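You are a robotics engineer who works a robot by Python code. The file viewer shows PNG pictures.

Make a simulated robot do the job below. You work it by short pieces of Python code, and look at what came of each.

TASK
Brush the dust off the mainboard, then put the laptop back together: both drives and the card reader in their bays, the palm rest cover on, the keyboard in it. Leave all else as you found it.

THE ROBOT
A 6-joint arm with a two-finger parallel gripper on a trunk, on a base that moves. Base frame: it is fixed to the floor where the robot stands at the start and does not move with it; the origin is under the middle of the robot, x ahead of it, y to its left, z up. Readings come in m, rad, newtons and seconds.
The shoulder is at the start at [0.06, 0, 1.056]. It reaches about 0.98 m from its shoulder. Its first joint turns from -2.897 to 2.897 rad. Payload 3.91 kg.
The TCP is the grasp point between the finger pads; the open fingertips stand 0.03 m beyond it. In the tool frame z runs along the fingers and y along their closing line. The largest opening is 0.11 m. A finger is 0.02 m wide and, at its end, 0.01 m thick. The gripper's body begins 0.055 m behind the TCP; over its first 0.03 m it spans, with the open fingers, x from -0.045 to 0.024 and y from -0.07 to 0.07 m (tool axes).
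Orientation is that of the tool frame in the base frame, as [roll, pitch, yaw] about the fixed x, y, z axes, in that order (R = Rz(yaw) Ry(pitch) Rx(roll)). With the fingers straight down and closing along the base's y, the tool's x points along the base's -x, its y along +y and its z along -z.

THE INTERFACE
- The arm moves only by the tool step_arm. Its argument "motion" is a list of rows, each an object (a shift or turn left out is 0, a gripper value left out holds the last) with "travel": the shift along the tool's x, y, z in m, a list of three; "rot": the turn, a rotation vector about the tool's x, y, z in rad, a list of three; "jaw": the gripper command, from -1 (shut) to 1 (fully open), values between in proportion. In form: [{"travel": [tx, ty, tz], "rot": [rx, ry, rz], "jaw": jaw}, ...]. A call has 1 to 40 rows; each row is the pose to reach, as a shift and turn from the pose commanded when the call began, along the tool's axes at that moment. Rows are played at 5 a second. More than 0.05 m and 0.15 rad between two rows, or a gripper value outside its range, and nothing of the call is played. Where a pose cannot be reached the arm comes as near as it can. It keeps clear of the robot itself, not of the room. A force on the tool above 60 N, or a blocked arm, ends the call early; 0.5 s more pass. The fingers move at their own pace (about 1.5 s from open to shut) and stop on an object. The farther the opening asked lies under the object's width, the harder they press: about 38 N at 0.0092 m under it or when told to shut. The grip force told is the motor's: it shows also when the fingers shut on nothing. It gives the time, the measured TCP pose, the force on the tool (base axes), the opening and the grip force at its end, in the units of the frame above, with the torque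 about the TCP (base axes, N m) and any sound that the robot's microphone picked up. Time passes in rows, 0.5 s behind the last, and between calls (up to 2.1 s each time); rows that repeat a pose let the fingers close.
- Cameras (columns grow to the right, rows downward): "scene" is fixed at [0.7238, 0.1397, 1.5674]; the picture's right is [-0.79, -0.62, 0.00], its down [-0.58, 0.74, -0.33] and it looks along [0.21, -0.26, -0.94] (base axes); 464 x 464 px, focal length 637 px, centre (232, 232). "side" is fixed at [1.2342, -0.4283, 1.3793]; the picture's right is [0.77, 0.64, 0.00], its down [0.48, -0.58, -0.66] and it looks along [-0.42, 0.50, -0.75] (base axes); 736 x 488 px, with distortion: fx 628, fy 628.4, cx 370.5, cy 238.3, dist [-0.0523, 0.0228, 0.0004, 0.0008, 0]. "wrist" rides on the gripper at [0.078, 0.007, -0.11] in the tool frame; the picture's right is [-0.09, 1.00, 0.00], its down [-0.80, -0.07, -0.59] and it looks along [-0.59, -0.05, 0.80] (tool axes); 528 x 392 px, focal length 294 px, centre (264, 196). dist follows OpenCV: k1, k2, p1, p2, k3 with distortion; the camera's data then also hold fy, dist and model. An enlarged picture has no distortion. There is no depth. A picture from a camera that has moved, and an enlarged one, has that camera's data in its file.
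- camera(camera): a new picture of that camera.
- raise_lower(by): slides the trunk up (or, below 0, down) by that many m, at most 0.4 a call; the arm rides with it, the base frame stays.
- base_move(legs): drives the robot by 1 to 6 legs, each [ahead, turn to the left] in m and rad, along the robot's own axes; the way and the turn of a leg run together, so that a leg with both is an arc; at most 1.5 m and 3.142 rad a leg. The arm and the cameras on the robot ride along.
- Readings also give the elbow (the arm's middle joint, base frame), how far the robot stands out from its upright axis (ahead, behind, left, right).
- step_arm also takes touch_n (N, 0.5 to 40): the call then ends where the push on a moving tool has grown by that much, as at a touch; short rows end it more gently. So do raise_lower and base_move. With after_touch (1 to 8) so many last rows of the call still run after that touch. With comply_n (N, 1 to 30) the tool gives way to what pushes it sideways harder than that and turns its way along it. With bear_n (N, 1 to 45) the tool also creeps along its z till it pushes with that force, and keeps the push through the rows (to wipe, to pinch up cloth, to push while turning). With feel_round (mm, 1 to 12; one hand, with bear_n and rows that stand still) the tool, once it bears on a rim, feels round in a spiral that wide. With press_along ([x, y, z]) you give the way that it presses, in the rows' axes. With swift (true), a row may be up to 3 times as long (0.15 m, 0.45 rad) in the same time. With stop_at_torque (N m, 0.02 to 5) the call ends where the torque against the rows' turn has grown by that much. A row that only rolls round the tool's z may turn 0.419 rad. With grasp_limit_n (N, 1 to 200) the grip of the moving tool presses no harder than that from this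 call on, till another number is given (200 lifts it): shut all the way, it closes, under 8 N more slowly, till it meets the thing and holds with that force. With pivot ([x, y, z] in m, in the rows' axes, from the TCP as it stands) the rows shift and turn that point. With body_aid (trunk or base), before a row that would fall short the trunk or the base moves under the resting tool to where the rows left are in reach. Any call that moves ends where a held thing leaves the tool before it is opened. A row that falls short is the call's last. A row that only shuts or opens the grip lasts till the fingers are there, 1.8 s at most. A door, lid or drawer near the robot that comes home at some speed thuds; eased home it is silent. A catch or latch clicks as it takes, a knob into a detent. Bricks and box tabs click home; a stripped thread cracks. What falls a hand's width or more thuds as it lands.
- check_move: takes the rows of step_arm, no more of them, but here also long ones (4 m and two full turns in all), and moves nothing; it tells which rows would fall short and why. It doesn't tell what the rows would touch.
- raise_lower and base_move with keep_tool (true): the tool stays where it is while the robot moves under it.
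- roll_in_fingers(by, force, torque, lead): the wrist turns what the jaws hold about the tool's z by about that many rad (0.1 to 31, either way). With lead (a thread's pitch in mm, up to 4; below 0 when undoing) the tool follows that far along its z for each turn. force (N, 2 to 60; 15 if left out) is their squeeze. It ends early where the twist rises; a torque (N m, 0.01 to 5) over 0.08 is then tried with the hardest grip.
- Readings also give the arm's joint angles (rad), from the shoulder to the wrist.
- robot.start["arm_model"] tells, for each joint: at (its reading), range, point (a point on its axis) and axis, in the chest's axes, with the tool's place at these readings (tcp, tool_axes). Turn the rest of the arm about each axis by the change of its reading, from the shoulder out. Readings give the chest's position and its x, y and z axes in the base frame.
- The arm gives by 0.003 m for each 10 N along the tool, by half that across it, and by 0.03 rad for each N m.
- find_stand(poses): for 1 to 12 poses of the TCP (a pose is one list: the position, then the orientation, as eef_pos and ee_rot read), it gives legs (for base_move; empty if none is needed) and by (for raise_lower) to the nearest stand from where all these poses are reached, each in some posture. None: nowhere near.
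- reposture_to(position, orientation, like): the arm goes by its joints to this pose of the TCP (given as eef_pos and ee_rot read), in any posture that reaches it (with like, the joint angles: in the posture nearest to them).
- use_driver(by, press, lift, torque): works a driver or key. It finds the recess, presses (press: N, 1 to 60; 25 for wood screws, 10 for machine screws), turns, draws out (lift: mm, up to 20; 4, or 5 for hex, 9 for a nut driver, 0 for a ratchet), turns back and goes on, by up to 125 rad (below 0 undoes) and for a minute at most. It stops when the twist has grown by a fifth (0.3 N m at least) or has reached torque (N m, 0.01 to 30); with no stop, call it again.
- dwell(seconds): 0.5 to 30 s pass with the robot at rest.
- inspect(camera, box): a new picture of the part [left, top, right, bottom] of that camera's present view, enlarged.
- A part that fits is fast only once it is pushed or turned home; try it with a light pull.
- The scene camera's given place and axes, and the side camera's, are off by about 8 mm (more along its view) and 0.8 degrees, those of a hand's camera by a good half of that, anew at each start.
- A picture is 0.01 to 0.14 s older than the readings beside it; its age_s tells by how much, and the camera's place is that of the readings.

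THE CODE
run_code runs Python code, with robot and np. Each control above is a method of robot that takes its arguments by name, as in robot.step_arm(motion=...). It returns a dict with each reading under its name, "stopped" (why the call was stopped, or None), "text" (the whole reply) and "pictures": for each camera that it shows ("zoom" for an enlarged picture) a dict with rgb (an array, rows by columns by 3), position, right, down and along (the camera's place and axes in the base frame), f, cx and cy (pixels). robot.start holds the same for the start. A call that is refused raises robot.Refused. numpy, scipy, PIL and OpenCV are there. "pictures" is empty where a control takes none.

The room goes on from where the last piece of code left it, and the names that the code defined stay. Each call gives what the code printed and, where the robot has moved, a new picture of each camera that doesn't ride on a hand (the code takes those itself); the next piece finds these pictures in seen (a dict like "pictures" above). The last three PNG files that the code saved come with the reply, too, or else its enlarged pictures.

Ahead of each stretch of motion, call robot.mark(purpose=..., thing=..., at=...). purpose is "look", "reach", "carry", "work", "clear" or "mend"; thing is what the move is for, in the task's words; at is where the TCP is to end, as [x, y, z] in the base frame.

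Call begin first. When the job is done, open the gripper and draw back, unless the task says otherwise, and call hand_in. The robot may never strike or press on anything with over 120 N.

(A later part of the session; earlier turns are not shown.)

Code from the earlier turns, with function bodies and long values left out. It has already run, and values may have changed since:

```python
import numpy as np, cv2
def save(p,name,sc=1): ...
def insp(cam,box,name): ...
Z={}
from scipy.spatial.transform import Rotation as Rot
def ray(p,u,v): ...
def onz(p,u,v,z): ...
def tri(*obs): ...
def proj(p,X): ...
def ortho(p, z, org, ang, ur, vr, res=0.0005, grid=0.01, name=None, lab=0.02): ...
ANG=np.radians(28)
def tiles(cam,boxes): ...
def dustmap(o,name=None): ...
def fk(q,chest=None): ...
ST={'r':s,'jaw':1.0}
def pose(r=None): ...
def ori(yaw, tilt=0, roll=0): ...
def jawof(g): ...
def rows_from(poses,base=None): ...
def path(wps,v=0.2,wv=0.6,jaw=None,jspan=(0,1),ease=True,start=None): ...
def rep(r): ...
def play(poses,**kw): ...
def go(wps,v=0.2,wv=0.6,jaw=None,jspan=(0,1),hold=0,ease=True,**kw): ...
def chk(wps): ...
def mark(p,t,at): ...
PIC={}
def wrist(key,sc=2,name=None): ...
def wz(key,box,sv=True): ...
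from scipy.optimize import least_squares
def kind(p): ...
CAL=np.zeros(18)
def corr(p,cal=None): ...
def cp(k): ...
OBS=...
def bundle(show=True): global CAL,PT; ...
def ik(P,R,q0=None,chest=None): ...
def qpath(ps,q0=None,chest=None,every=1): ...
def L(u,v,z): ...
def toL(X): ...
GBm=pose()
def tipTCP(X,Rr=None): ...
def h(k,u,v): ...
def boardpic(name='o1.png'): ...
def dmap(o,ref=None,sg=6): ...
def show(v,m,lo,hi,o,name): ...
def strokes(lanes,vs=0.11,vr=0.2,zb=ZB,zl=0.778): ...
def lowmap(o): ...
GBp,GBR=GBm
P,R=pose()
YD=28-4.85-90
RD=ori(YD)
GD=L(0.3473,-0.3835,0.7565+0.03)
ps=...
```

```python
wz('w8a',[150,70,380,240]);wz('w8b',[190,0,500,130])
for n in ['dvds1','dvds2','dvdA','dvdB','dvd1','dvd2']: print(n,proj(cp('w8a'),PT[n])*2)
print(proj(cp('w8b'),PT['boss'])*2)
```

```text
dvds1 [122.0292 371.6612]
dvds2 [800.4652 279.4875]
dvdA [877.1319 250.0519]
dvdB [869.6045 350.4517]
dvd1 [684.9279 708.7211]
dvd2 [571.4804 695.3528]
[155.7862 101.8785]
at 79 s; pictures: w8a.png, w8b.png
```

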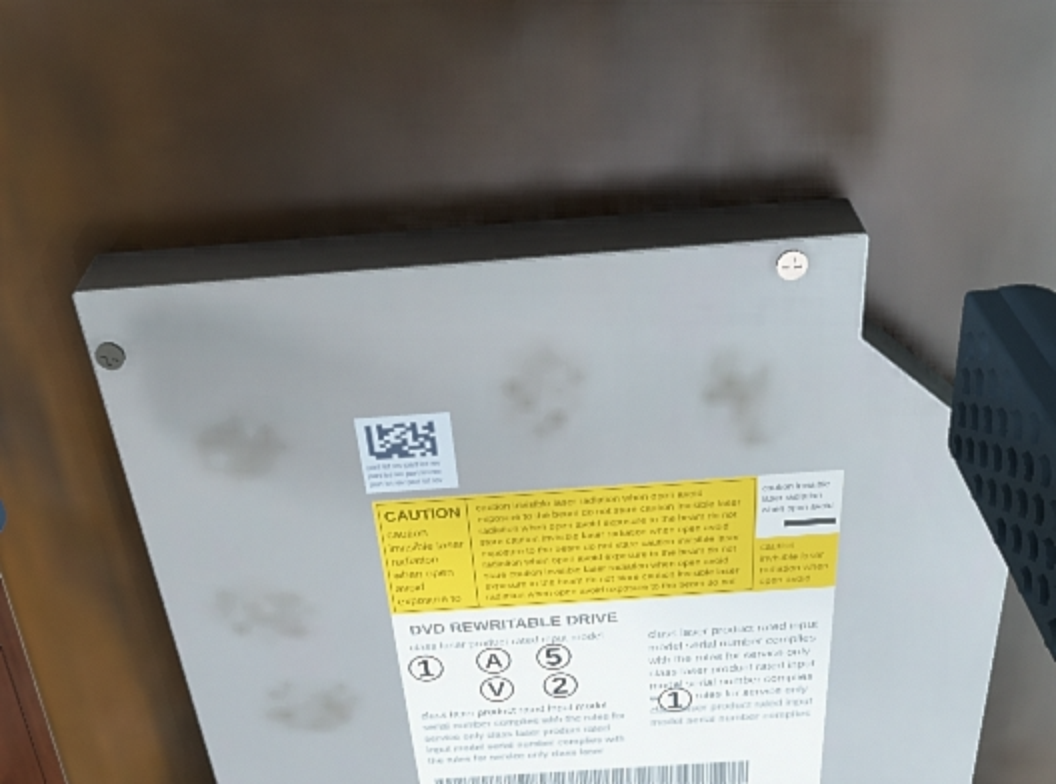

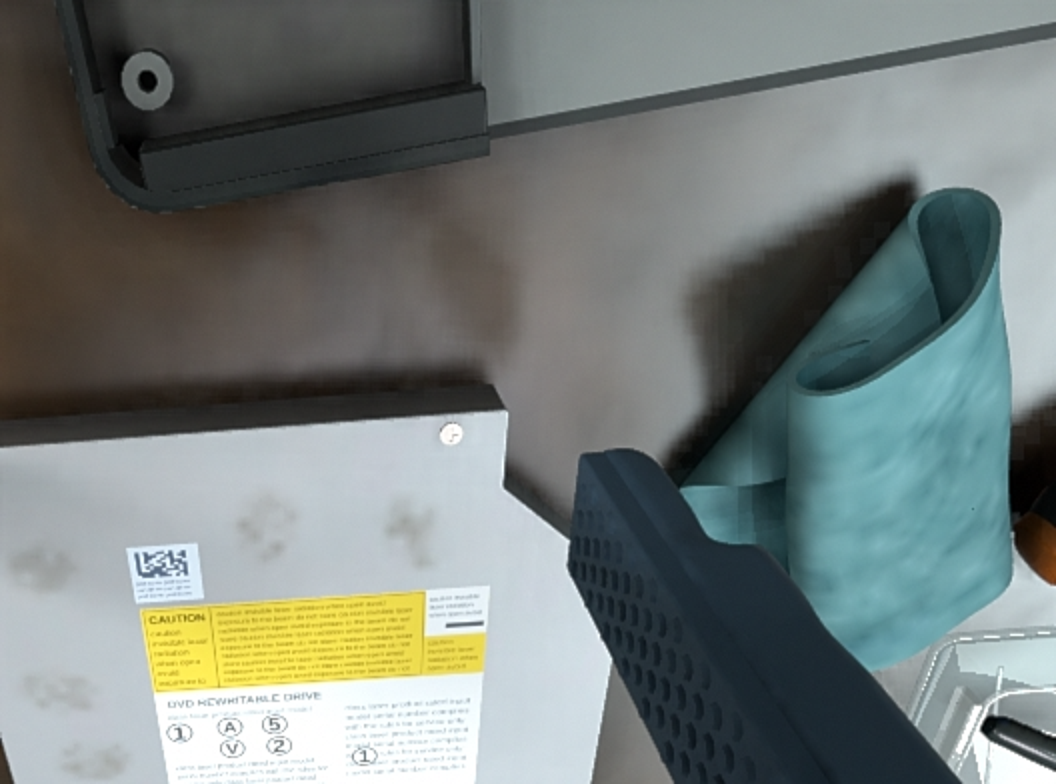

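```python
for n,uv in {'dvds1':(110,355),'dvds2':(792,265),'dvdA':(868,234),'dvdB':(862,337),'dvd1':(675,699),'dvd2':(560,685)}.items(): OBS[n].append(h('w8a',*uv))
OBS['boss'].append(h('w8b',147,80))
OBS['dvdR']=[('ze',313,45),h('w8a',73,294)]
bundle(False)
for n in ['dvdR','dvdA','dvdB','dvdC','dvdD','boss','boss2','pin1','hA','bar1','cpu4']: print(n,toL(PT[n]))
P,R=pose()
for n,uv in {'R':(73,294),'A':(868,234),'B':(862,337)}.items(): print(n,R.T@(onz(cp('w8a'),uv[0]/2,uv[1]/2,PT['dvdA'][2])-P))
```

```text
cal [[ 0.0055  0.0002  0.0023  0.0023  0.0074  0.0038]
 [-0.0023 -0.003  -0.0007  0.0042  0.0024  0.0037]
 [-0.0028 -0.0006 -0.0061  0.0033 -0.0038  0.0031]] finger [0.0095 0.0282] cost 25.3125271285409
worst mm [(('f', 'w1a', -1), np.float64(1.6)), (('f', 'w1a', 1), np.float64(1.5)), (('ortip', 'w1'), np.float64(1.3)), (('boss', 'w8b'), np.float64(1.2)), (('pcb1', 'C0'), np.float64(0.9)), (('collar', 'w1a'), np.float64(0.8)), (('boss', 'zh'), np.float64(0.8)), (('pcb2', 'w1'), np.float64(0.8))] median 0.21267832777789536
dvdR [ 0.2952 -0.3721  0.7644]
dvdA [ 0.3997 -0.3817  0.7646]
dvdB [ 0.3986 -0.3964  0.7643]
dvdC [ 0.4217 -0.421   0.7654]
dvdD [ 0.4138 -0.5088  0.7644]
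boss [ 0.3493 -0.3226  0.7677]
boss2 [ 0.3487 -0.2209  0.7681]
pin1 [ 0.3603 -0.3067  0.7675]
hA [ 0.4311 -0.1218  0.7689]
bar1 [ 0.3566 -0.0641  0.7691]
cpu4 [ 0.5198 -0.0755  0.7715]
R [ 0.0059 -0.0543  0.0578]
A [0.005  0.0504 0.0581]
B [-0.0097  0.0506  0.0581]
at 79 s; pictures: none, as the robot has not moved
```

```python
from scipy.sparse import lil_matrix
DP={}
def gid(p): return tuple(np.round(p['tool'][0],5)) if 'tool' in p else None
def corr(p,cal=None,dp=None):
    cal=CAL if cal is None else cal; dp=DP if dp is None else dp
    k=kind(p);c=cal[6*k:6*k+6]
    Rc=np.array([p['right'],p['down'],p['along']]).T
    pos=np.array(p['position'])+Rc@c[:3]
    Rn=Rc@Rot.from_rotvec(c[3:]).as_matrix()
    g=gid(p)
    if g in dp:
        d=dp[g];Rd=Rot.from_rotvec(d[3:]).as_matrix();P=p['tool'][0]
        pos=P+d[:3]+Rd@(pos-P);Rn=Rd@Rn
    q=dict(p);q['position']=pos;q['right'],q['down'],q['along']=Rn.T
    return q
FING=[('w1a',410.5,82.5,1,0.05515),('w1a',400,179,-1,0.05515),('w1c',390.5,284.5,1,-0.05515),('w1c',424,371,-1,-0.05515),('w2a',290,198.5,1,0.00975),('w2a',172,208,1,-0.00975)]
ZPRI={}
def bundle(show=False):
    global CAL,PT,DP
    names=list(OBS)
    gs=sorted({gid(PIC[k]) for n in names for k,_,_ in OBS[n] if 'tool' in PIC[k]})
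    X0=np.array([tri(*[(cp(k),u,v) for k,u,v in OBS[n]])[0] for n in names])
    sig=np.array([.003,.003,.004,.006,.006,.006]+[.005,.005,.009,.01,.01,.01]*2);sd=np.array([.0005]*3+[.002]*3)
    ng=len(gs);byk={}
    for i,n in enumerate(names):
        for k,u,v in OBS[n]: byk.setdefault(k,[]).append((i,u,v))
    byk={k:(np.array([a[0] for a in v]),np.array([a[1:] for a in v],float)) for k,v in byk.items()}
    def res(x,det=False):
        cal=x[:18];fw,fz,fy=x[18:21];D=x[21:21+6*ng].reshape(-1,6);X=x[21+6*ng:].reshape(-1,3);dp=dict(zip(gs,D))
        out=[cal/sig,[(fw-0.0095)/0.001,(fz-0.03)/0.0005,fy/0.0005],(D/sd).ravel()];dd={}
        for k,(ii,uv) in byk.items():
            q=corr(PIC[k],cal,dp);dist=np.linalg.norm(X[ii]-q['position'],axis=1)
            sg=np.hypot(0.8,0.0003*q['f']/dist);e=proj(q,X[ii])-uv;out.append((e/sg[:,None]).ravel())
            if det:
                for i,ee,d_ in zip(ii,e,dist): dd[(names[i],k)]=float(np.linalg.norm(ee)*d_/q['f']*1000)
        for k,u,v,sx,y in FING:
            P,R=PIC[k]['tool'];e=proj(corr(PIC[k],cal,{}),P+R@[sx*fw,y+np.sign(y)*fy,fz])-[u,v];out.append(e/2.0);dd[('f',k,sx)]=float(np.linalg.norm(e)*0.16/PIC[k]['f']*1000)
        for n,(z,sg) in ZPRI.items(): out.append([(X[names.index(n),2]-z)/sg])
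        return dd if det else np.concatenate(out)
    r=least_squares(res,np.concatenate([CAL,[0.0095,0.03,0],np.concatenate([DP.get(g,np.zeros(6)) for g in gs]),X0.ravel()]),loss='soft_l1',x_scale=0.002,max_nfev=40)
    CAL=r.x[:18].copy();DP=dict(zip(gs,r.x[21:21+6*ng].reshape(-1,6)));PT=dict(zip(names,r.x[21+6*ng:].reshape(-1,3)))
    print('cal',CAL.reshape(3,6),'finger',r.x[18:21],'cost',r.cost)
    dd=res(r.x,True);print('worst mm',[(k,round(v,1)) for k,v in sorted(dd.items(),key=lambda a:-a[1])[:6]],'median',np.median(list(dd.values())))
    if show:
        for g in gs: print(g,DP[g])
bundle(True)
for n in ['dvdR','dvdA','dvdB','dvdC','dvdD','boss','boss2','pin1','hA','bar1','cpu4','pcb1','screw1']: print(n,toL(PT[n]))
P,R=pose()
for n,uv in {'R':(73,294),'A':(868,234),'B':(862,337)}.items(): print(n,R.T@(onz(corr(PIC['w8a'],None,{}),uv[0]/2,uv[1]/2,PT['dvdA'][2])-P))
print(toL(P))
```

```text
cal [[ 0.005  -0.0011  0.0032  0.0003  0.0064  0.0027]
 [-0.0024 -0.002   0.001   0.0039  0.0011  0.0049]
 [-0.0026 -0.0007 -0.0035  0.0035 -0.0027  0.0033]] finger [0.0097 0.03   0.0008] cost 23.958832292333476
worst mm [(('ortip', 'w1'), 0.8), (('collar', 'zf'), 0.8), (('pcb1', 'C0'), 0.8), (('yel', 'w0'), 0.7), (('yel', 'w1b'), 0.7), (('pcb1', 'S0'), 0.7)] median 0.14310760939997308
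(np.float64(0.3656), np.float64(-0.3147), np.float64(0.977)) [-0.0002  0.0002  0.0002  0.0007 -0.0001  0.0012]
(np.float64(0.4875), np.float64(-0.1737), np.float64(0.8226)) [ 0.0007 -0.0013  0.0002 -0.0004 -0.0001  0.0013]
(np.float64(0.507), np.float64(0.0614), np.float64(0.8723)) [-0.0002  0.0001 -0.0001  0.0005 -0.0003 -0.0003]
(np.float64(0.529), np.float64(-0.2351), np.float64(0.931)) [-0.0002  0.0001 -0.0002  0.0002  0.0009 -0.0012]
(np.float64(0.6816), np.float64(-0.1867), np.float64(0.8155)) [ 0.0001  0.0001 -0.      0.0005  0.     -0.0005]
dvdR [ 0.2949 -0.373   0.7641]
dvdA [ 0.399  -0.3824  0.7639]
dvdB [ 0.3979 -0.3971  0.7636]
dvdC [ 0.421  -0.4216  0.7646]
dvdD [ 0.4131 -0.5092  0.7636]
boss [ 0.3486 -0.3232  0.7667]
boss2 [ 0.3478 -0.2213  0.767 ]
pin1 [ 0.3595 -0.3072  0.7665]
hA [ 0.4302 -0.1224  0.7677]
bar1 [ 0.3559 -0.0649  0.7681]
cpu4 [ 0.5189 -0.0759  0.77  ]
pcb1 [ 0.5142 -0.6891  0.7514]
screw1 [ 0.5351 -0.4708  0.755 ]
R [ 0.0063 -0.0548  0.0585]
A [0.0056 0.0495 0.0588]
B [-0.0091  0.0497  0.0588]
[ 0.3489 -0.3822  0.8226]
at 79 s; pictures: none, as the robot has not moved
```

```python
P,R=pose()
tg=P+R@[0.0012,-0.0024,0.0357]
r=go([(P+R@[0.0012,-0.0024,0.018],RD),(tg,RD)],v=0.05,touch_n=4)
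wz('w9a',[120,100,400,260]);Z['k']=insp('side',[20,130,160,220],'z1.png')
```

```text
t 81.3 pos [0.4845, -0.1753, 0.7925] rot [3.138, 0.001, 1.975] F [-0.6, 0.1, 0.1] T [0.0, -0.08, -0.03] gap 0.1101 gf 0.0 stop stopped in row 6: the force on the tool changed by as much as was asked; the commanded pose now lies on the row's line, as far along as the tool got
   q [0.391, 0.721, 0.0, 2.063, 0.002, 0.354, 0.773] chest [0.0011, 0.0014, 1.0563]
   > joints allow a turn about the tool's z of: [2.269, -3.665]
   > stopped in row 6: the force on the tool changed by as much as was asked; the commanded pose now lies on the row's line, as far along as the tool got
z1.png (486, 736, 3) {'position': array([ 1.2342, -0.4283,  1.3793]), 'right': array([0.7653, 0.6437, 0.    ]), 'down': array([ 0.4837, -0.5751, -0.6598]), 'along': array([-0.4247,  0.5049, -0.7515]), 'f': 3193.0, 'cx': 1813.2, 'cy': 570.0, 'age_s': 0.109}
at 81 s; pictures: scene, side, w9a.png, z1.png
```

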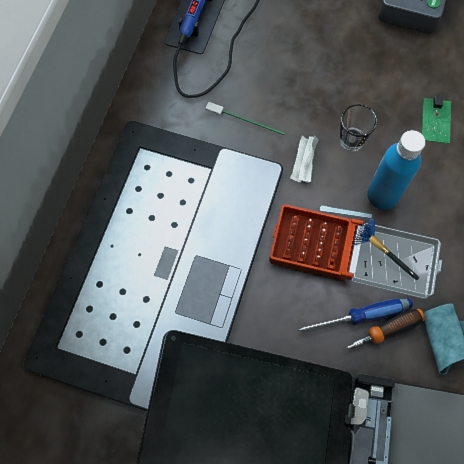

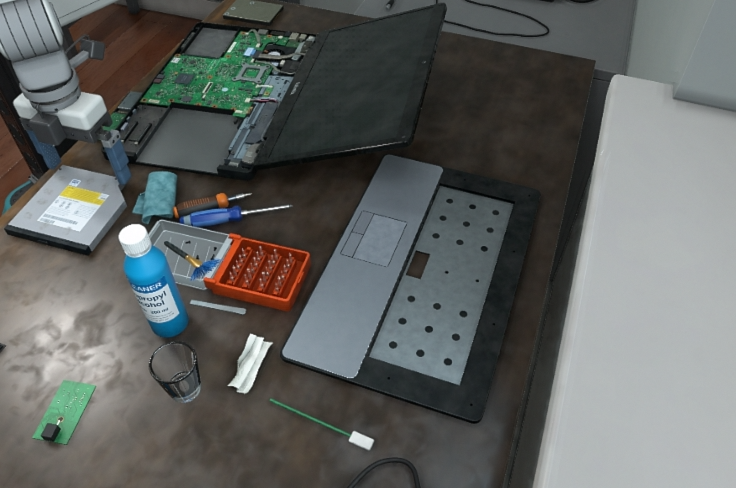

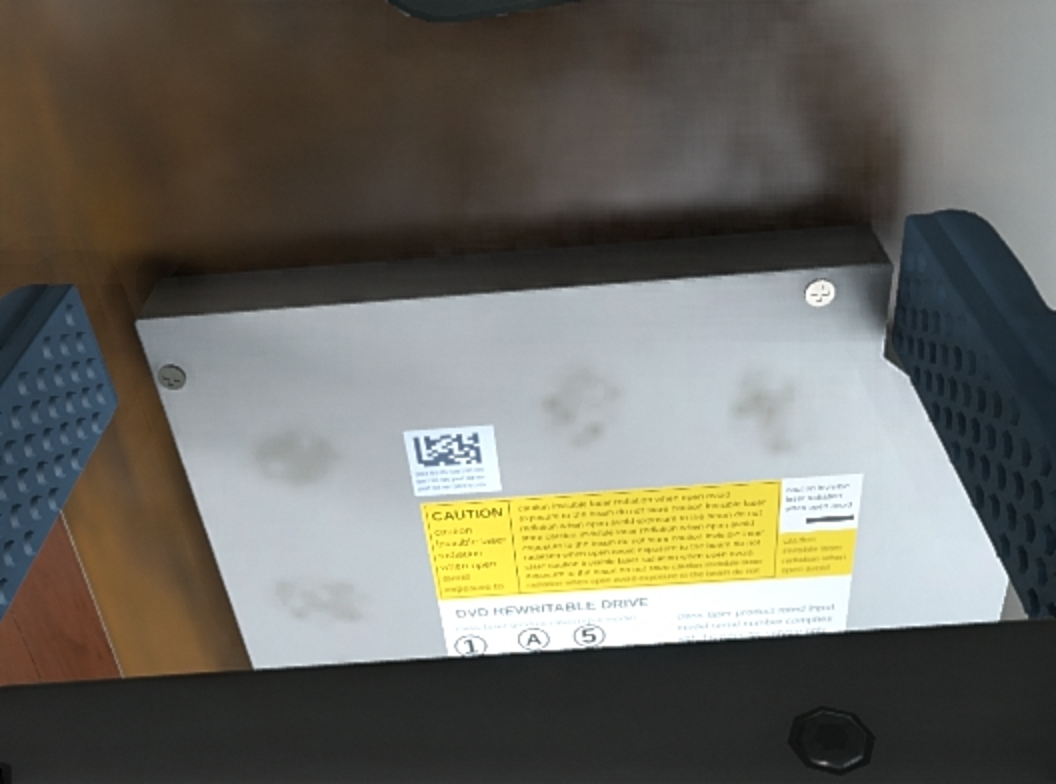

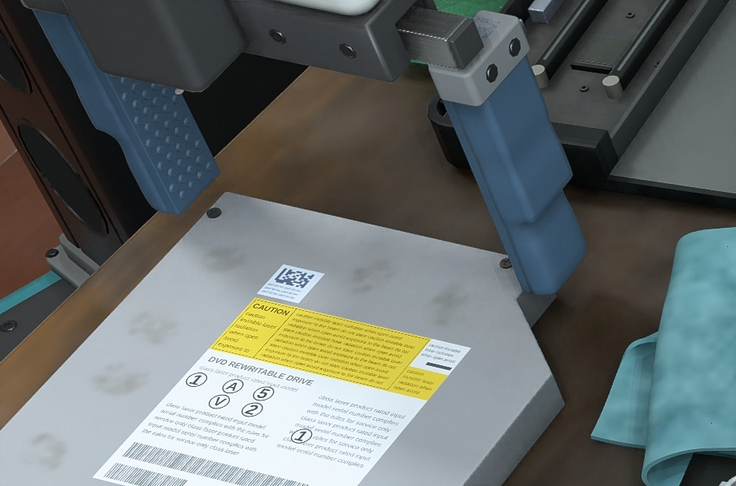

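```python
def intool(k,u,v,zt):
    p=PIC[k];P,R=p['tool'];o,d=ray(corr(p,None,{}),u/2,v/2);o=R.T@(o-P);d=R.T@d
    return o+d*(zt-o[2])/d[2]
for zt in (0.0295,0.0305):
    for n,uv in {'R':(136,321),'A':(892,264),'B':(885,356),'fingerR':(906,217),'fingerL':(77,286),'fL2':(118,403),'s1':(172,377),'s2':(819,293)}.items(): print(zt,n,intool('w9a',*uv,zt))
print(np.linalg.norm(PT['dvds1']-PT['dvds2']))
```

```text
0.0295 R [ 0.0055 -0.0499  0.0295]
0.0295 A [0.0049 0.0549 0.0295]
0.0295 B [-0.0098  0.0553  0.0295]
0.0295 fingerR [0.0117 0.056  0.0295]
0.0295 fingerL [ 0.0116 -0.0563  0.0295]
0.0295 fL2 [-0.0078 -0.0568  0.0295]
0.0295 s1 [-0.0041 -0.0476  0.0295]
0.0295 s2 [0.0014 0.0452 0.0295]
0.0305 R [ 0.005  -0.0504  0.0305]
0.0305 A [0.0044 0.0552 0.0305]
0.0305 B [-0.0104  0.0556  0.0305]
0.0305 fingerR [0.0112 0.0563 0.0305]
0.0305 fingerL [ 0.0111 -0.0568  0.0305]
0.0305 fL2 [-0.0084 -0.0573  0.0305]
0.0305 s1 [-0.0047 -0.048   0.0305]
0.0305 s2 [0.0008 0.0455 0.0305]
0.09211494577902185
at 81 s; pictures: none, as the robot has not moved
```

```python
PIC['zk9']=Z['k']
for n in ['dvds1','dvds2','dvd1','dvdC','dvdR']: print(n,proj(cp('zk9'),PT[n]),proj(cp('w9a'),PT[n])*2)
P,R=pose()
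for sx in (1,-1):
    print(sx,'far outer',proj(cp('zk9'),P+R@[sx*0.0097,0.0655,0.03]),'near inner',proj(cp('zk9'),P+R@[sx*0.0097,-0.0559,0.03]))
q=ST['r']['joint angles'];pp,RR,_=fk(q);print(pp+ST['r']['chest position'],P)
pp,RR,_=fk([0.389, 0.653, 0.0, 2.063, 0.0, 0.422, 0.778]);print(pp+ST['r']['chest position'],PIC['w8']['tool'][0])
print(PIC['w9a']['position'],P+R@[0.078,0.007,-0.11],PIC['w8a']['position'],PIC['w8']['tool'][0]+PIC['w8']['tool'][1]@[0.078,0.007,-0.11])
for k in ['w0','w1','w2','w4','w8','w8a','w9a']:
    p=PIC[k];P_,R_=p['tool'];print(k,R_.T@(p['position']-P_),R_.T@p['along'],R_.T@p['right'])
```

```text
dvds1 [214.2128 212.4513] [162.0149 383.9473]
dvds2 [507.1736 262.9433] [807.4293 299.0101]
dvd1 [302.2186 435.769 ] [692.2241 674.5249]
dvdC [551.8485 369.9376] [1024.1141  475.9627]
dvdR [225.6286 191.6816] [125.1153 329.4899]
1 far outer [594.2491 263.2052] near inner [224.0932 182.7651]
-1 far outer [557.4093 308.8955] near inner [183.211  226.1897]
[ 0.4845 -0.1729  0.7936] [ 0.4845 -0.1753  0.7925]
[ 0.4875 -0.1733  0.8248] [ 0.4875 -0.1737  0.8226]
[ 0.46   -0.0993  0.9025] [ 0.4599 -0.1009  0.9024] [ 0.4613 -0.0997  0.9336] [ 0.463  -0.0992  0.9325]
w0 [ 0.0763  0.0072 -0.1095] [-0.5919 -0.0513  0.8044] [-0.0873  0.9962 -0.0008]
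w1 [ 0.0763  0.0077 -0.1084] [-0.5917 -0.0504  0.8046] [-0.087   0.9962 -0.0015]
w2 [ 0.0778  0.008  -0.1102] [-0.5917 -0.0531  0.8044] [-0.0885  0.996   0.0005]
w4 [ 0.0771  0.0057 -0.1093] [-0.5927 -0.0515  0.8038] [-0.0875  0.9962 -0.0008]
w8 [ 0.0782  0.0053 -0.1111] [-0.592  -0.053   0.8042] [-0.0854  0.9964  0.0029]
w8a [ 0.0782  0.0053 -0.1111] [-0.592  -0.053   0.8042] [-0.0854  0.9964  0.0029]
w9a [ 0.0794  0.0078 -0.1101] [-0.5923 -0.0525  0.804 ] [-0.0878  0.9961  0.0005]
at 81 s; pictures: none, as the robot has not moved
```

```python
wk=['w0','w1','w2','w4','w5','w6','w7','w8','w9a']
offs=np.array([PIC[k]['tool'][1].T@(PIC[k]['position']-PIC[k]['tool'][0]) for k in wk]);print(offs.mean(0),offs.std(0))
def Rcam(p): return Rot.from_matrix(np.array([p['right'],p['down'],p['along']]).T).as_matrix()
rr=Rot.from_matrix([PIC[k]['tool'][1].T@Rcam(PIC[k]) for k in wk]);RC=rr.mean().as_matrix();print((rr.mean().inv()*rr).as_rotvec().std(0))
TC=np.array([0.078,0.007,-0.11])
def toolest(p,wc=0.5):
    P,R=p['tool'];R2=Rcam(p)@RC.T
    Rm=Rot.from_matrix([R,R2]).mean([1-wc,wc]).as_matrix()
    P2=np.array(p['position'])-R2@TC
    return (1-wc)*P+wc*P2,Rm
def camtool(p,cal=None):
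    cal=CAL if cal is None else cal;c=cal[:6]
    q=dict(p);q['position']=TC+RC@c[:3];q['right'],q['down'],q['along']=(RC@Rot.from_rotvec(c[3:]).as_matrix()).T
    return q
_TE={}
def toolpose(p,dp=None):
    dp=DP if dp is None else dp;g=gid(p)
    if g not in _TE: _TE[g]=toolest(p)
    P,R=_TE[g]
    if g in dp: P=P+dp[g][:3];R=Rot.from_rotvec(dp[g][3:]).as_matrix()@R
    return P,R
def corr(p,cal=None,dp=None):
    cal=CAL if cal is None else cal
    k=kind(p);c=cal[6*k:6*k+6];q=dict(p)
    if k==0:
        q=camtool(p,cal);P,R=toolpose(p,dp)
        q['position']=P+R@q['position']
        for a in ('right','down','along'): q[a]=R@q[a]
        return q
    Rc=np.array([p['right'],p['down'],p['along']]).T
    q['position']=np.array(p['position'])+Rc@c[:3]
    q['right'],q['down'],q['along']=(Rc@Rot.from_rotvec(c[3:]).as_matrix()).T
    return q
def intool(k,u,v,zt):
    o,d=ray(camtool(PIC[k]),u/2,v/2);return o+d*(zt-o[2])/d[2]
SIDEF=[]
def bundle(show=False):
    global CAL,PT,DP
    names=list(OBS)
    gs=sorted({gid(PIC[k]) for n in names for k,_,_ in OBS[n] if 'tool' in PIC[k]})
    X0=np.array([tri(*[(cp(k),u,v) for k,u,v in OBS[n]])[0] for n in names])
    sig=np.array([.003,.003,.004,.006,.006,.006]+[.005,.005,.009,.01,.01,.01]*2);sd=np.array([.0006]*3+[.0012]*3)
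    ng=len(gs);byk={}
    for i,n in enumerate(names):
        for k,u,v in OBS[n]: byk.setdefault(k,[]).append((i,u,v))
    byk={k:(np.array([a[0] for a in v]),np.array([a[1:] for a in v],float)) for k,v in byk.items()}
    def res(x,det=False):
        cal=x[:18];fw,fz,fy=x[18:21];D=x[21:21+6*ng].reshape(-1,6);X=x[21+6*ng:].reshape(-1,3);dp=dict(zip(gs,D))
        out=[cal/sig,[(fw-0.0095)/0.001,(fz-0.03)/0.0005,fy/0.0005],(D/sd).ravel()];dd={}
        for k,(ii,uv) in byk.items():
            q=corr(PIC[k],cal,dp);dist=np.linalg.norm(X[ii]-q['position'],axis=1)
            sg=np.hypot(0.8,0.0002*q['f']/dist);e=proj(q,X[ii])-uv;out.append((e/sg[:,None]).ravel())
            if det:
                for i,ee,d_ in zip(ii,e,dist): dd[(names[i],k)]=float(np.linalg.norm(ee)*d_/q['f']*1000)
        for k,u,v,sx,y in FING:
            e=proj(camtool(PIC[k],cal),np.array([sx*fw,y+np.sign(y)*fy,fz]))-[u,v];out.append(e/2.0);dd[('f',k,sx)]=float(np.linalg.norm(e)*0.16/PIC[k]['f']*1000)
        for k,kw,u,v,sx,y in SIDEF:
            P,R=toolpose(PIC[kw],dp);e=proj(corr(PIC[k],cal,dp),P+R@np.array([sx*fw,y+np.sign(y)*fy,fz]))-[u,v];out.append(e/2.0);dd[('sf',k,sx)]=float(np.linalg.norm(e)*1.0/PIC[k]['f']*1000)
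        for n,(z,sg) in ZPRI.items(): out.append([(X[names.index(n),2]-z)/sg])
        return dd if det else np.concatenate(out)
    r=least_squares(res,np.concatenate([CAL,[0.0095,0.03,0],np.concatenate([DP.get(g,np.zeros(6)) for g in gs]),X0.ravel()]),loss='soft_l1',x_scale=0.002,max_nfev=30)
    CAL=r.x[:18].copy();DP=dict(zip(gs,r.x[21:21+6*ng].reshape(-1,6)));PT=dict(zip(names,r.x[21+6*ng:].reshape(-1,3)))
    print('cal',CAL.reshape(3,6),'finger',r.x[18:21],'cost',r.cost)
    dd=res(r.x,True);print('worst mm',[(k,round(v,1)) for k,v in sorted(dd.items(),key=lambda a:-a[1])[:6]],'median',np.median(list(dd.values())))
    if show:
        for k in PIC:
            if 'tool' in PIC[k] and gid(PIC[k]) in gs and (len(k)<=2 or k=='w9a'):
                P,R=toolpose(PIC[k]);print(k,'vs reading',1000*(P-PIC[k]['tool'][0]).round(4),'vs cam',1000*(P-toolest(PIC[k],1)[0]).round(4))
for n,uv in {'dvds1':(172,377),'dvds2':(819,293),'dvdA':(892,264),'dvdB':(885,356),'dvd1':(702,667),'dvdR':(136,321)}.items():
    if n!='dvd1': OBS[n].append(h('w9a',*uv))
SIDEF=[('zk9','w9a',219,173,1,-0.055),('zk9','w9a',178,216,-1,-0.055)]
DP={}
bundle(True)
for n in ['dvdR','dvdA','dvdB','dvdC','dvdD','boss','boss2','pin1','hA','bar1','cpu4','pcb1','screw1']: print(n,toL(PT[n]))
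for n,uv in {'R':(136,321),'A':(892,264),'B':(885,356),'fingerR':(906,217),'fingerL':(77,286),'fL2':(118,403)}.items(): print(n,intool('w9a',*uv,0.03))
```

```text
[ 0.0776  0.007  -0.1099] [0.0009 0.0009 0.0009]
[0.0008 0.0011 0.0013]
cal [[ 0.0063 -0.0014  0.0047 -0.0037  0.0051  0.0009]
 [-0.0023 -0.0031 -0.0005  0.0019  0.0032  0.0025]
 [-0.0032 -0.0001 -0.0044  0.0053 -0.0043  0.0036]] finger [0.0096 0.0299 0.0009] cost 28.37702594259924
worst mm [(('pcb1', 'C0'), 1.2), (('collar', 'zf'), 0.9), (('yel', 'w1b'), 0.8), (('yel', 'w0'), 0.8), (('ortip', 'w1'), 0.7), (('boss2', 'w4a'), 0.7)] median 0.13778917722322523
w0 vs reading [0.6 0.3 0.2] vs cam [-1.1 -0.   0.7]
w1 vs reading [ 1.   0.7 -1.1] vs cam [-1.1 -0.2 -0.1]
zh vs reading [0.6 0.3 0.2] vs cam [-1.1 -0.   0.7]
zi vs reading [0.6 0.3 0.2] vs cam [-1.1 -0.   0.7]
w2 vs reading [0.1 0.5 0. ] vs cam [ 0.1 -0.4 -0.2]
w4 vs reading [ 1.5 -0.7 -0.6] vs cam [0.5 0.  0.4]
w8 vs reading [-0.7 -0.7  0.8] vs cam [ 1.  -0.2 -0.3]
w9a vs reading [-0.8  1.   0. ] vs cam [-0.9 -0.5 -0.1]
dvdR [ 0.2964 -0.3736  0.7625]
dvdA [ 0.4004 -0.3829  0.7626]
dvdB [ 0.3994 -0.3977  0.7623]
dvdC [ 0.4226 -0.4222  0.7634]
dvdD [ 0.4148 -0.51    0.7627]
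boss [ 0.3501 -0.3236  0.7652]
boss2 [ 0.3491 -0.2215  0.7651]
pin1 [ 0.3609 -0.3075  0.7649]
hA [ 0.4313 -0.122   0.7657]
bar1 [ 0.3568 -0.0646  0.7659]
cpu4 [ 0.5201 -0.0753  0.7682]
pcb1 [ 0.5162 -0.6903  0.7516]
screw1 [ 0.5369 -0.4715  0.7545]
R [ 0.0032 -0.0495  0.03  ]
A [0.0028 0.0548 0.03  ]
B [-0.0118  0.0553  0.03  ]
fingerR [0.0096 0.0559 0.03  ]
fingerL [ 0.0092 -0.0559  0.03  ]
fL2 [-0.0101 -0.0563  0.03  ]
at 81 s; pictures: none, as the robot has not moved
```

```python
def rel(rows,**kw):
    m=[]
    for a in rows:
        d={'travel':[float(x) for x in a[0]]}
        if len(a)>1 and a[1] is not None: d['rot']=[float(x) for x in a[1]]
        if len(a)>2 and a[2] is not None: d['jaw']=float(a[2]);ST['jaw']=float(a[2])
        m.append(d)
    r=robot.step_arm(motion=m,**kw);ST['r']=r;rep(r);return r
r=rel([([-0.0004,0.0027,-0.0005],),([-0.0004,0.0027,0.002],),([-0.0004,0.0027,0.0072],)],touch_n=4)
if not r['stopped']:
    r=rel([([0,0,0],None,-1)])
wz('w10a',[120,100,400,260]);Z['k']=insp('side',[20,130,160,220],'z1.png')
```

```text
t 82.4 pos [0.4858, -0.1751, 0.7858] rot [3.139, 0.001, 1.975] F [-0.7, -0.5, 0.8] T [-0.03, 0.01, 0.01] gap 0.1101 gf 0.0 stop None
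   q [0.387, 0.74, 0.0, 2.051, 0.0, 0.349, 0.778] chest [0.0011, 0.0015, 1.0564]
   > joints allow a turn about the tool's z of: [2.269, -3.665]
t 83.4 pos [0.4878, -0.1731, 0.7858] rot [3.141, -0.002, 1.974] F [1.0, 0.5, -0.5] T [0.13, 0.02, -0.02] gap 0.1044 gf 37.1 stop None
   q [0.387, 0.742, 0.0, 2.049, 0.005, 0.353, 0.773] chest [0.0012, 0.0014, 1.0564]
   > mean force: [-0.12, -0.01, 0.17]
   > joints allow a turn about the tool's z of: [2.269, -3.665]
z1.png (486, 736, 3) {'position': array([ 1.2342, -0.4283,  1.3793]), 'right': array([0.7653, 0.6437, 0.    ]), 'down': array([ 0.4837, -0.5751, -0.6598]), 'along': array([-0.4247,  0.5049, -0.7515]), 'f': 3193.0, 'cx': 1813.2, 'cy': 570.0, 'age_s': 0.11}
at 83 s; pictures: scene, side, w10a.png, z1.png
```

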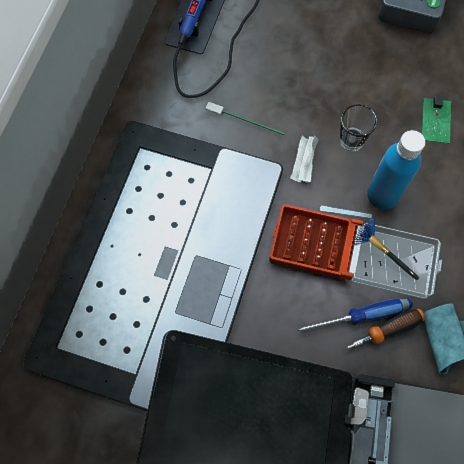

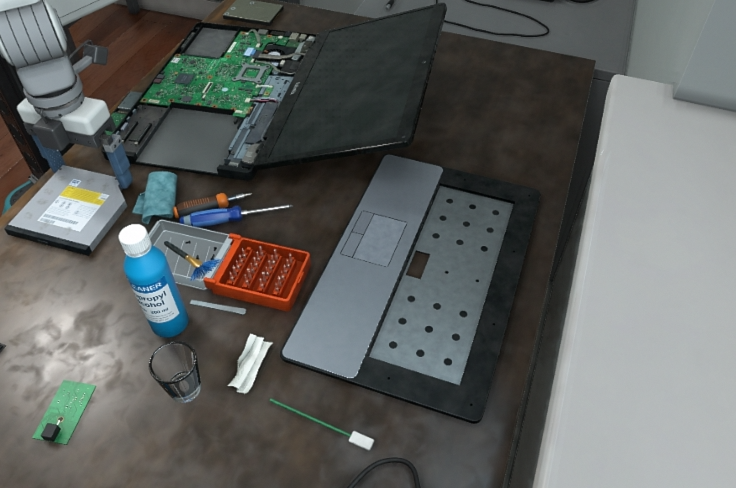

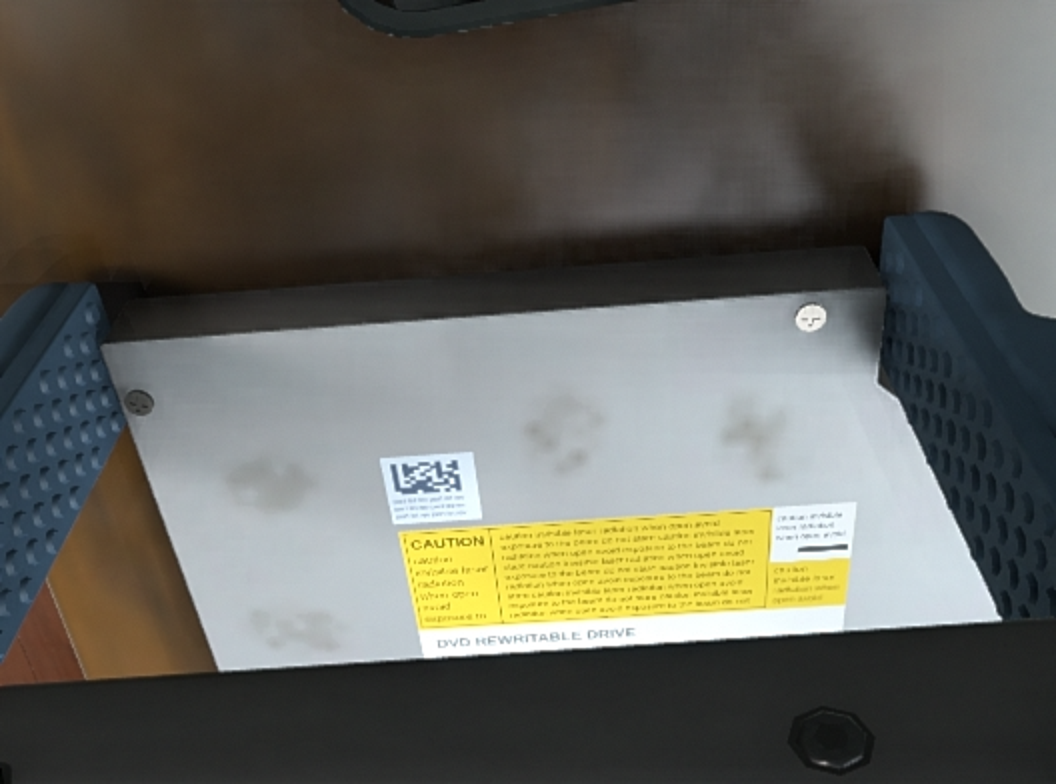

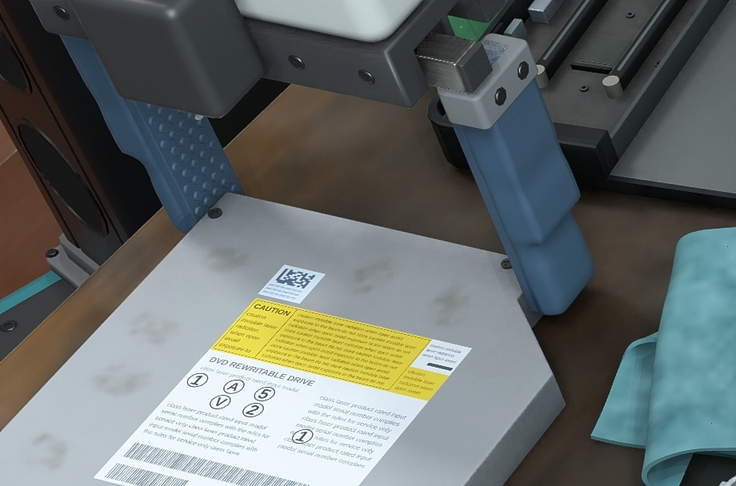

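```python
CMD=[None]
def cmd():
    return CMD[0] if CMD[0] is not None else pose()
def upd(pred,r,k=0.25):
    P,R=pose(r)
    if r['stopped'] or pred is None: CMD[0]=(P,R);return
    loaded=np.linalg.norm(r['wrist_force'])>3.5
    kk=0.0 if loaded else k
    if np.linalg.norm(P-pred[0])>0.006 and not loaded: kk=0.8
    CMD[0]=(pred[0]+kk*(P-pred[0]),Rot.from_matrix([pred[1],R]).mean([1-kk*0.5,kk*0.5+1e-9]).as_matrix())
def play(poses,**kw):
    r=None
    for i in range(0,len(poses),40):
        ch=poses[i:i+40]
        r=robot.step_arm(motion=rows_from(ch,cmd()),**kw);ST['r']=r
        js=[j for _,_,j in ch if j is not None]
        if js: ST['jaw']=js[-1]
        upd((np.array(ch[-1][0]),ch[-1][1]),r);rep(r)
        if r['stopped']: break
    print('   L',toL(pose()[0]),'cmdL',toL(cmd()[0]))
    return r
def go(wps,v=0.2,wv=0.6,jaw=None,jspan=(0,1),hold=0,ease=True,**kw):
    ps=path(wps,v,wv,jaw,jspan,ease,start=cmd());ps+= [ps[-1]]*hold
    return play(ps,**kw)
def rel(rows,**kw):
    P,R=cmd();ps=[]
    for a in rows:
        rv=a[1] if len(a)>1 and a[1] is not None else [0,0,0]
        ps.append((P+R@np.array(a[0],float),R@Rot.from_rotvec(rv).as_matrix(),a[2] if len(a)>2 else None))
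    return play(ps,**kw)
CMD[0]=toolest(PIC['w10a'])
for n,uv in {'R':(103,344),'A':(882,288),'B':(878,381),'s1':(139,403),'s2':(811,318)}.items(): print(n,intool('w10a',*uv,0.0232))
P,R=cmd()
mark('carry','optical drive',L(0.449,-0.222,0.80))
go([(P+[0,0,0.02],R),(P+L(0.008,0.012,0.05),R)],v=0.08,hold=2)
wz('w11a',[120,100,400,260]);Z['k']=insp('side',[0,110,180,260],'z1.png')
```

```text
R [ 0.0037 -0.0518  0.0232]
A [0.0031 0.0518 0.0232]
B [-0.0114  0.0526  0.0232]
s1 [-0.006  -0.0499  0.0232]
s2 [-0.0006  0.0428  0.0232]
t 84.9 pos [0.4895, -0.1587, 0.8363] rot [3.141, -0.005, 1.975] F [0.6, -0.2, -1.3] T [0.1, 0.06, -0.05] gap 0.1044 gf 38.1 stop None
   q [0.358, 0.623, 0.0, 2.072, 0.007, 0.45, 0.803] chest [0.0012, 0.0013, 1.0564]
   > mean force: [0.1, 0.0, -1.56]
   > joints allow a turn about the tool's z of: [2.094, -3.84]
   L [ 0.3577 -0.3699  0.8363] cmdL [ 0.3573 -0.3699  0.836 ]
z1.png (486, 736, 3) {'position': array([ 1.2342, -0.4283,  1.3793]), 'right': array([0.7653, 0.6437, 0.    ]), 'down': array([ 0.4837, -0.5751, -0.6598]), 'along': array([-0.4247,  0.5049, -0.7515]), 'f': 1999.6, 'cx': 1233.3, 'cy': 416.3, 'age_s': 0.117}
at 85 s; pictures: scene, side, w11a.png, z1.png
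```

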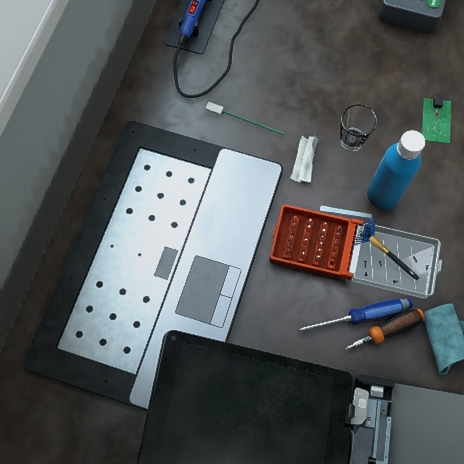

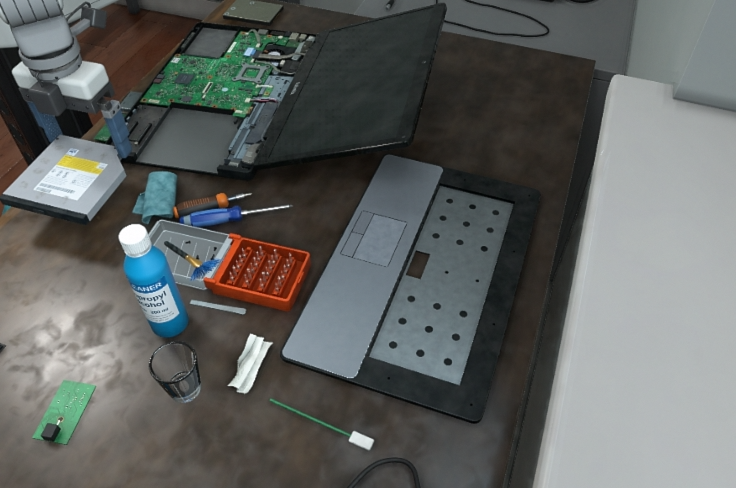

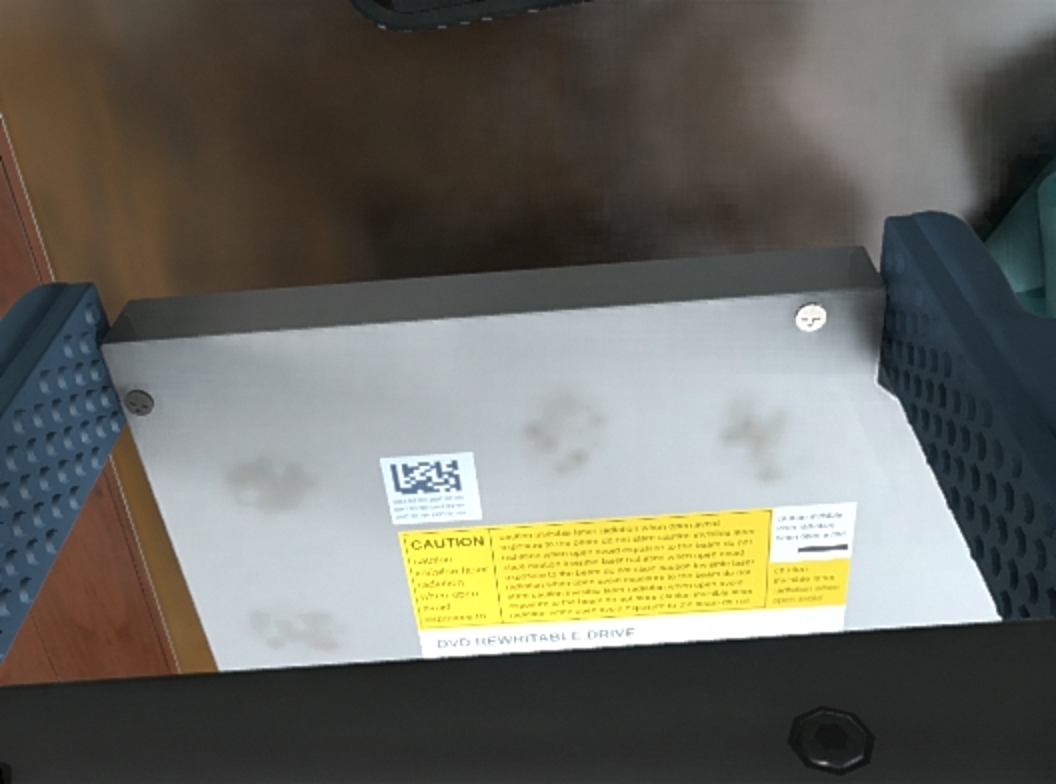

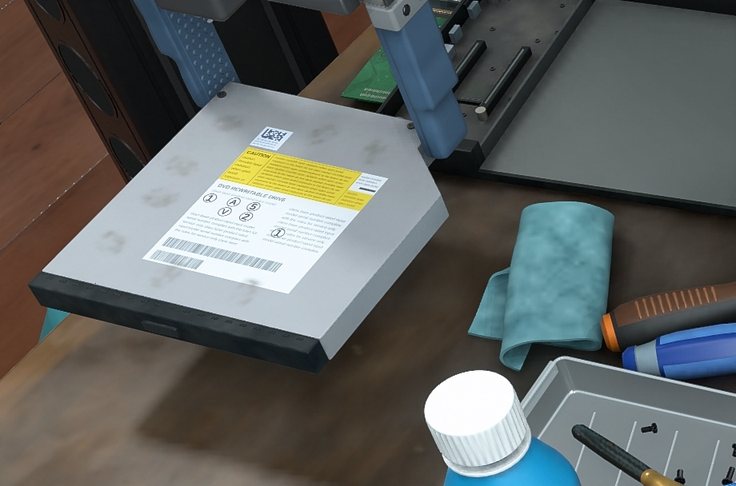

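```python
def T2(a,b): 
    X,e=tri((cp(a[0]),a[1],a[2]),(cp(b[0]),b[1],b[2]));return toL(X),e
print('wall top mouth end',T2(h('w4a',166,481),('zd',384,409)))
for uv in [(166,486),(560,452),(955,420),(185,502),(560,469),(995,433),(160,505),(195,783),(1003,412),(1032,750)]:
    print(uv,toL(onz(cp('w4a'),uv[0]/2,uv[1]/2,0.765)),toL(onz(cp('w4a'),uv[0]/2,uv[1]/2,0.7565)))
ortho([cp('w4'),cp('w4d'),cp('w4a')],0.765,(0,0),ANG,(0.32,0.56),(-0.39,-0.17),res=0.00025,grid=0.01,lab=0.01,name='o2.png')
ortho([cp('S0'),cp('za'),cp('zc'),cp('zd')],0.7565,(0,0),ANG,(0.38,0.56),(-0.39,-0.17),res=0.00025,grid=0.01,lab=0.01,name='o3.png');
ortho([cp('w1'),cp('w1d')],0.7565,(0,0),ANG,(0.38,0.6),(-0.45,-0.17),res=0.00025,grid=0.01,lab=0.01,name='o1.png');
```

```text
wall top mouth end (array([ 0.3974, -0.3296,  0.7669]), [0.0005, 0.0005])
(166, 486) [ 0.3971 -0.3313  0.765 ] [ 0.3946 -0.337   0.7565]
(560, 452) [ 0.3968 -0.2703  0.765 ] [ 0.3943 -0.2738  0.7565]
(955, 420) [ 0.3969 -0.2107  0.765 ] [ 0.3944 -0.2121  0.7565]
(185, 502) [ 0.3996 -0.3287  0.765 ] [ 0.3972 -0.3343  0.7565]
(560, 469) [ 0.3993 -0.2706  0.765 ] [ 0.3969 -0.2741  0.7565]
(995, 433) [ 0.3993 -0.2049  0.765 ] [ 0.3968 -0.2061  0.7565]
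(160, 505) [ 0.3998 -0.3326  0.765 ] [ 0.3974 -0.3384  0.7565]
(195, 783) [ 0.4415 -0.3328  0.765 ] [ 0.4406 -0.3386  0.7565]
(1003, 412) [ 0.3964 -0.2035  0.765 ] [ 0.3939 -0.2046  0.7565]
(1032, 750) [ 0.4457 -0.203   0.765 ] [ 0.4449 -0.2041  0.7565]
at 85 s; pictures: o2.png, o3.png, o1.png
```

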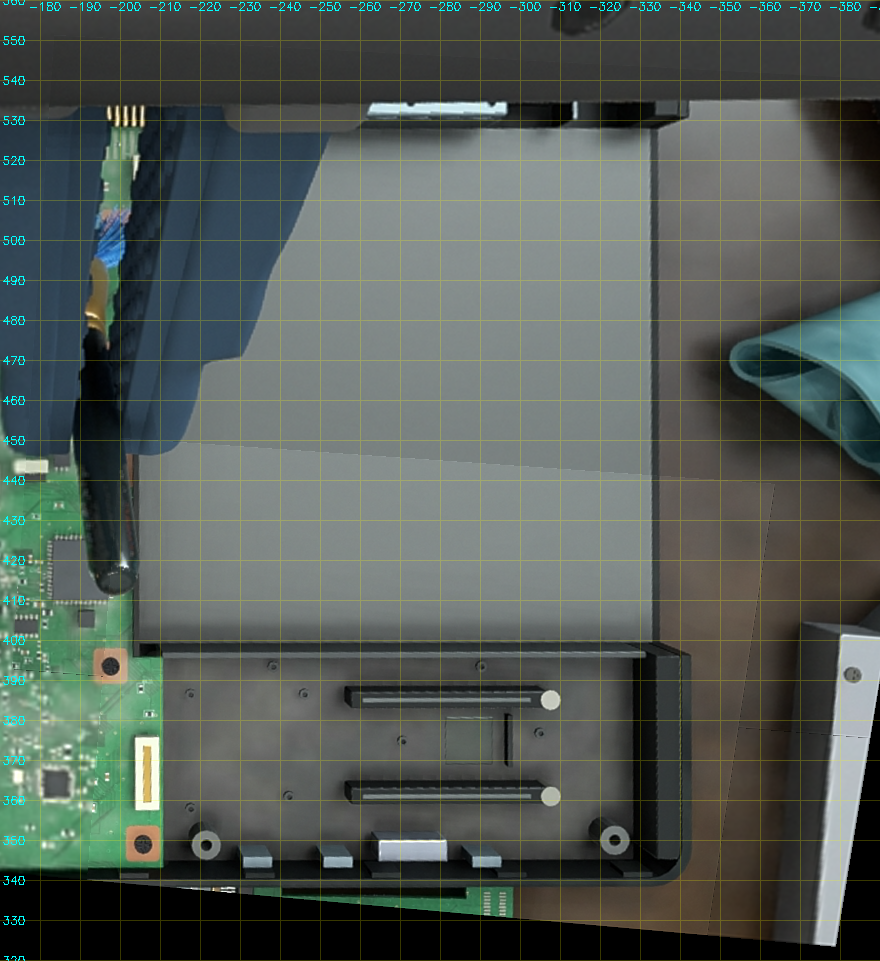

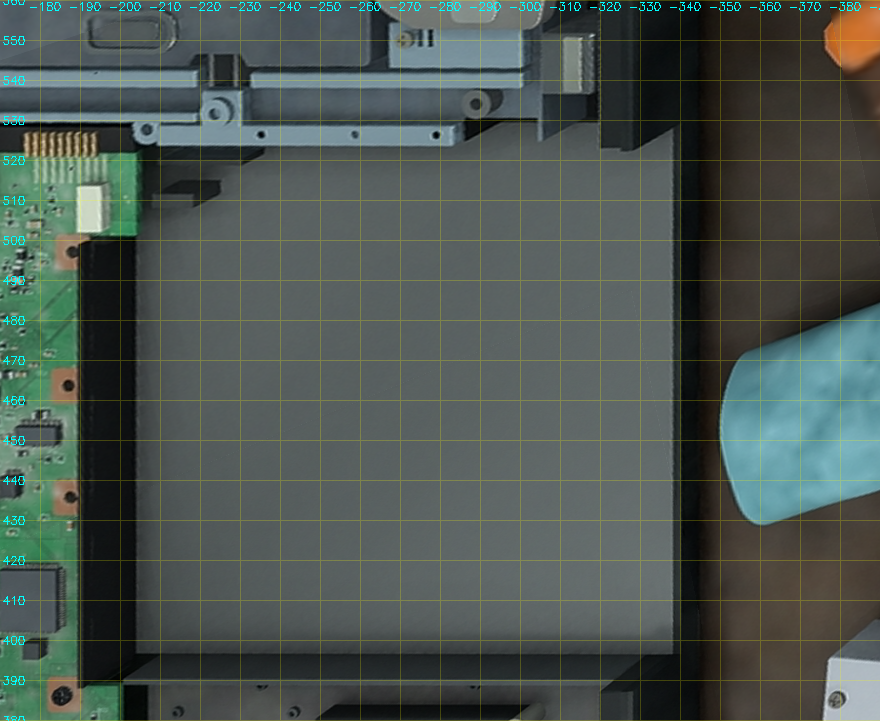

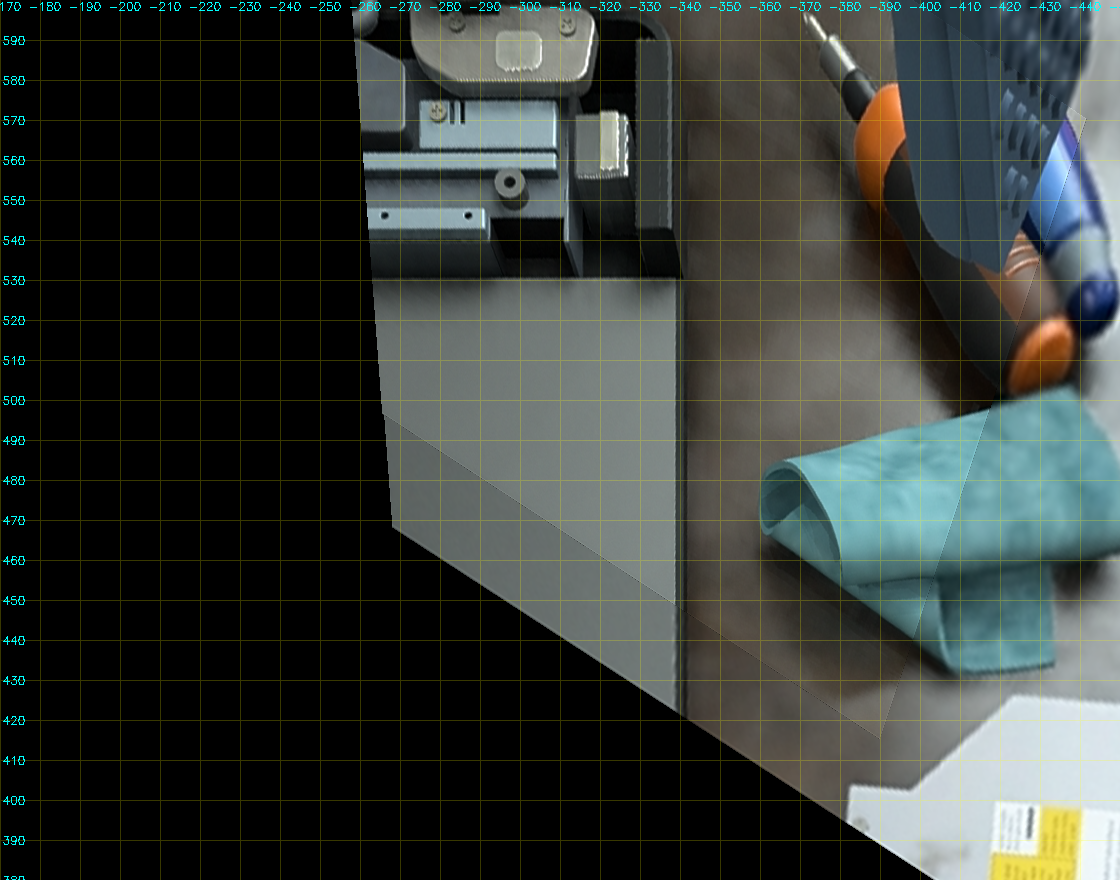

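```python
RDB=ori(28.05-90)
HD=L(0.4507,-0.2195,0.812)
mark('carry','optical drive',L(0.4507,-0.2195,0.797))
go([(L(0.43,-0.245,0.838),ori(27.5-90)),(L(0.4507,-0.2195,0.825),RDB),(HD,RDB)],v=0.12,hold=2)
wrist('w12');wz('w12a',[110,40,440,280]);Z['k']=insp('side',[110,80,270,190],'z1.png');PIC['zk12']=Z['k']
```

```text
t 87.4 pos [0.4999, 0.0178, 0.8121] rot [-3.134, 0.0, 2.059] F [0.1, 0.2, -1.4] T [0.09, 0.06, -0.01] gap 0.1044 gf 37.6 stop None
   q [-0.042, 0.658, 0.0, 2.119, -0.007, 0.374, 1.133] chest [0.0012, 0.0014, 1.0564]
   > mean force: [0.85, -0.34, -2.03]
   > joints allow a turn about the tool's z of: [1.92, -4.014]
   L [ 0.4497 -0.219   0.8121] cmdL [ 0.4505 -0.2194  0.812 ]
z1.png (486, 736, 3) {'position': array([ 1.2342, -0.4283,  1.3793]), 'right': array([0.7653, 0.6437, 0.    ]), 'down': array([ 0.4837, -0.5751, -0.6598]), 'along': array([-0.4247,  0.5049, -0.7515]), 'f': 2731.4, 'cx': 1160.7, 'cy': 696.5, 'age_s': 0.125}
at 87 s; pictures: scene, side, w12.png, w12a.png, z1.png
```

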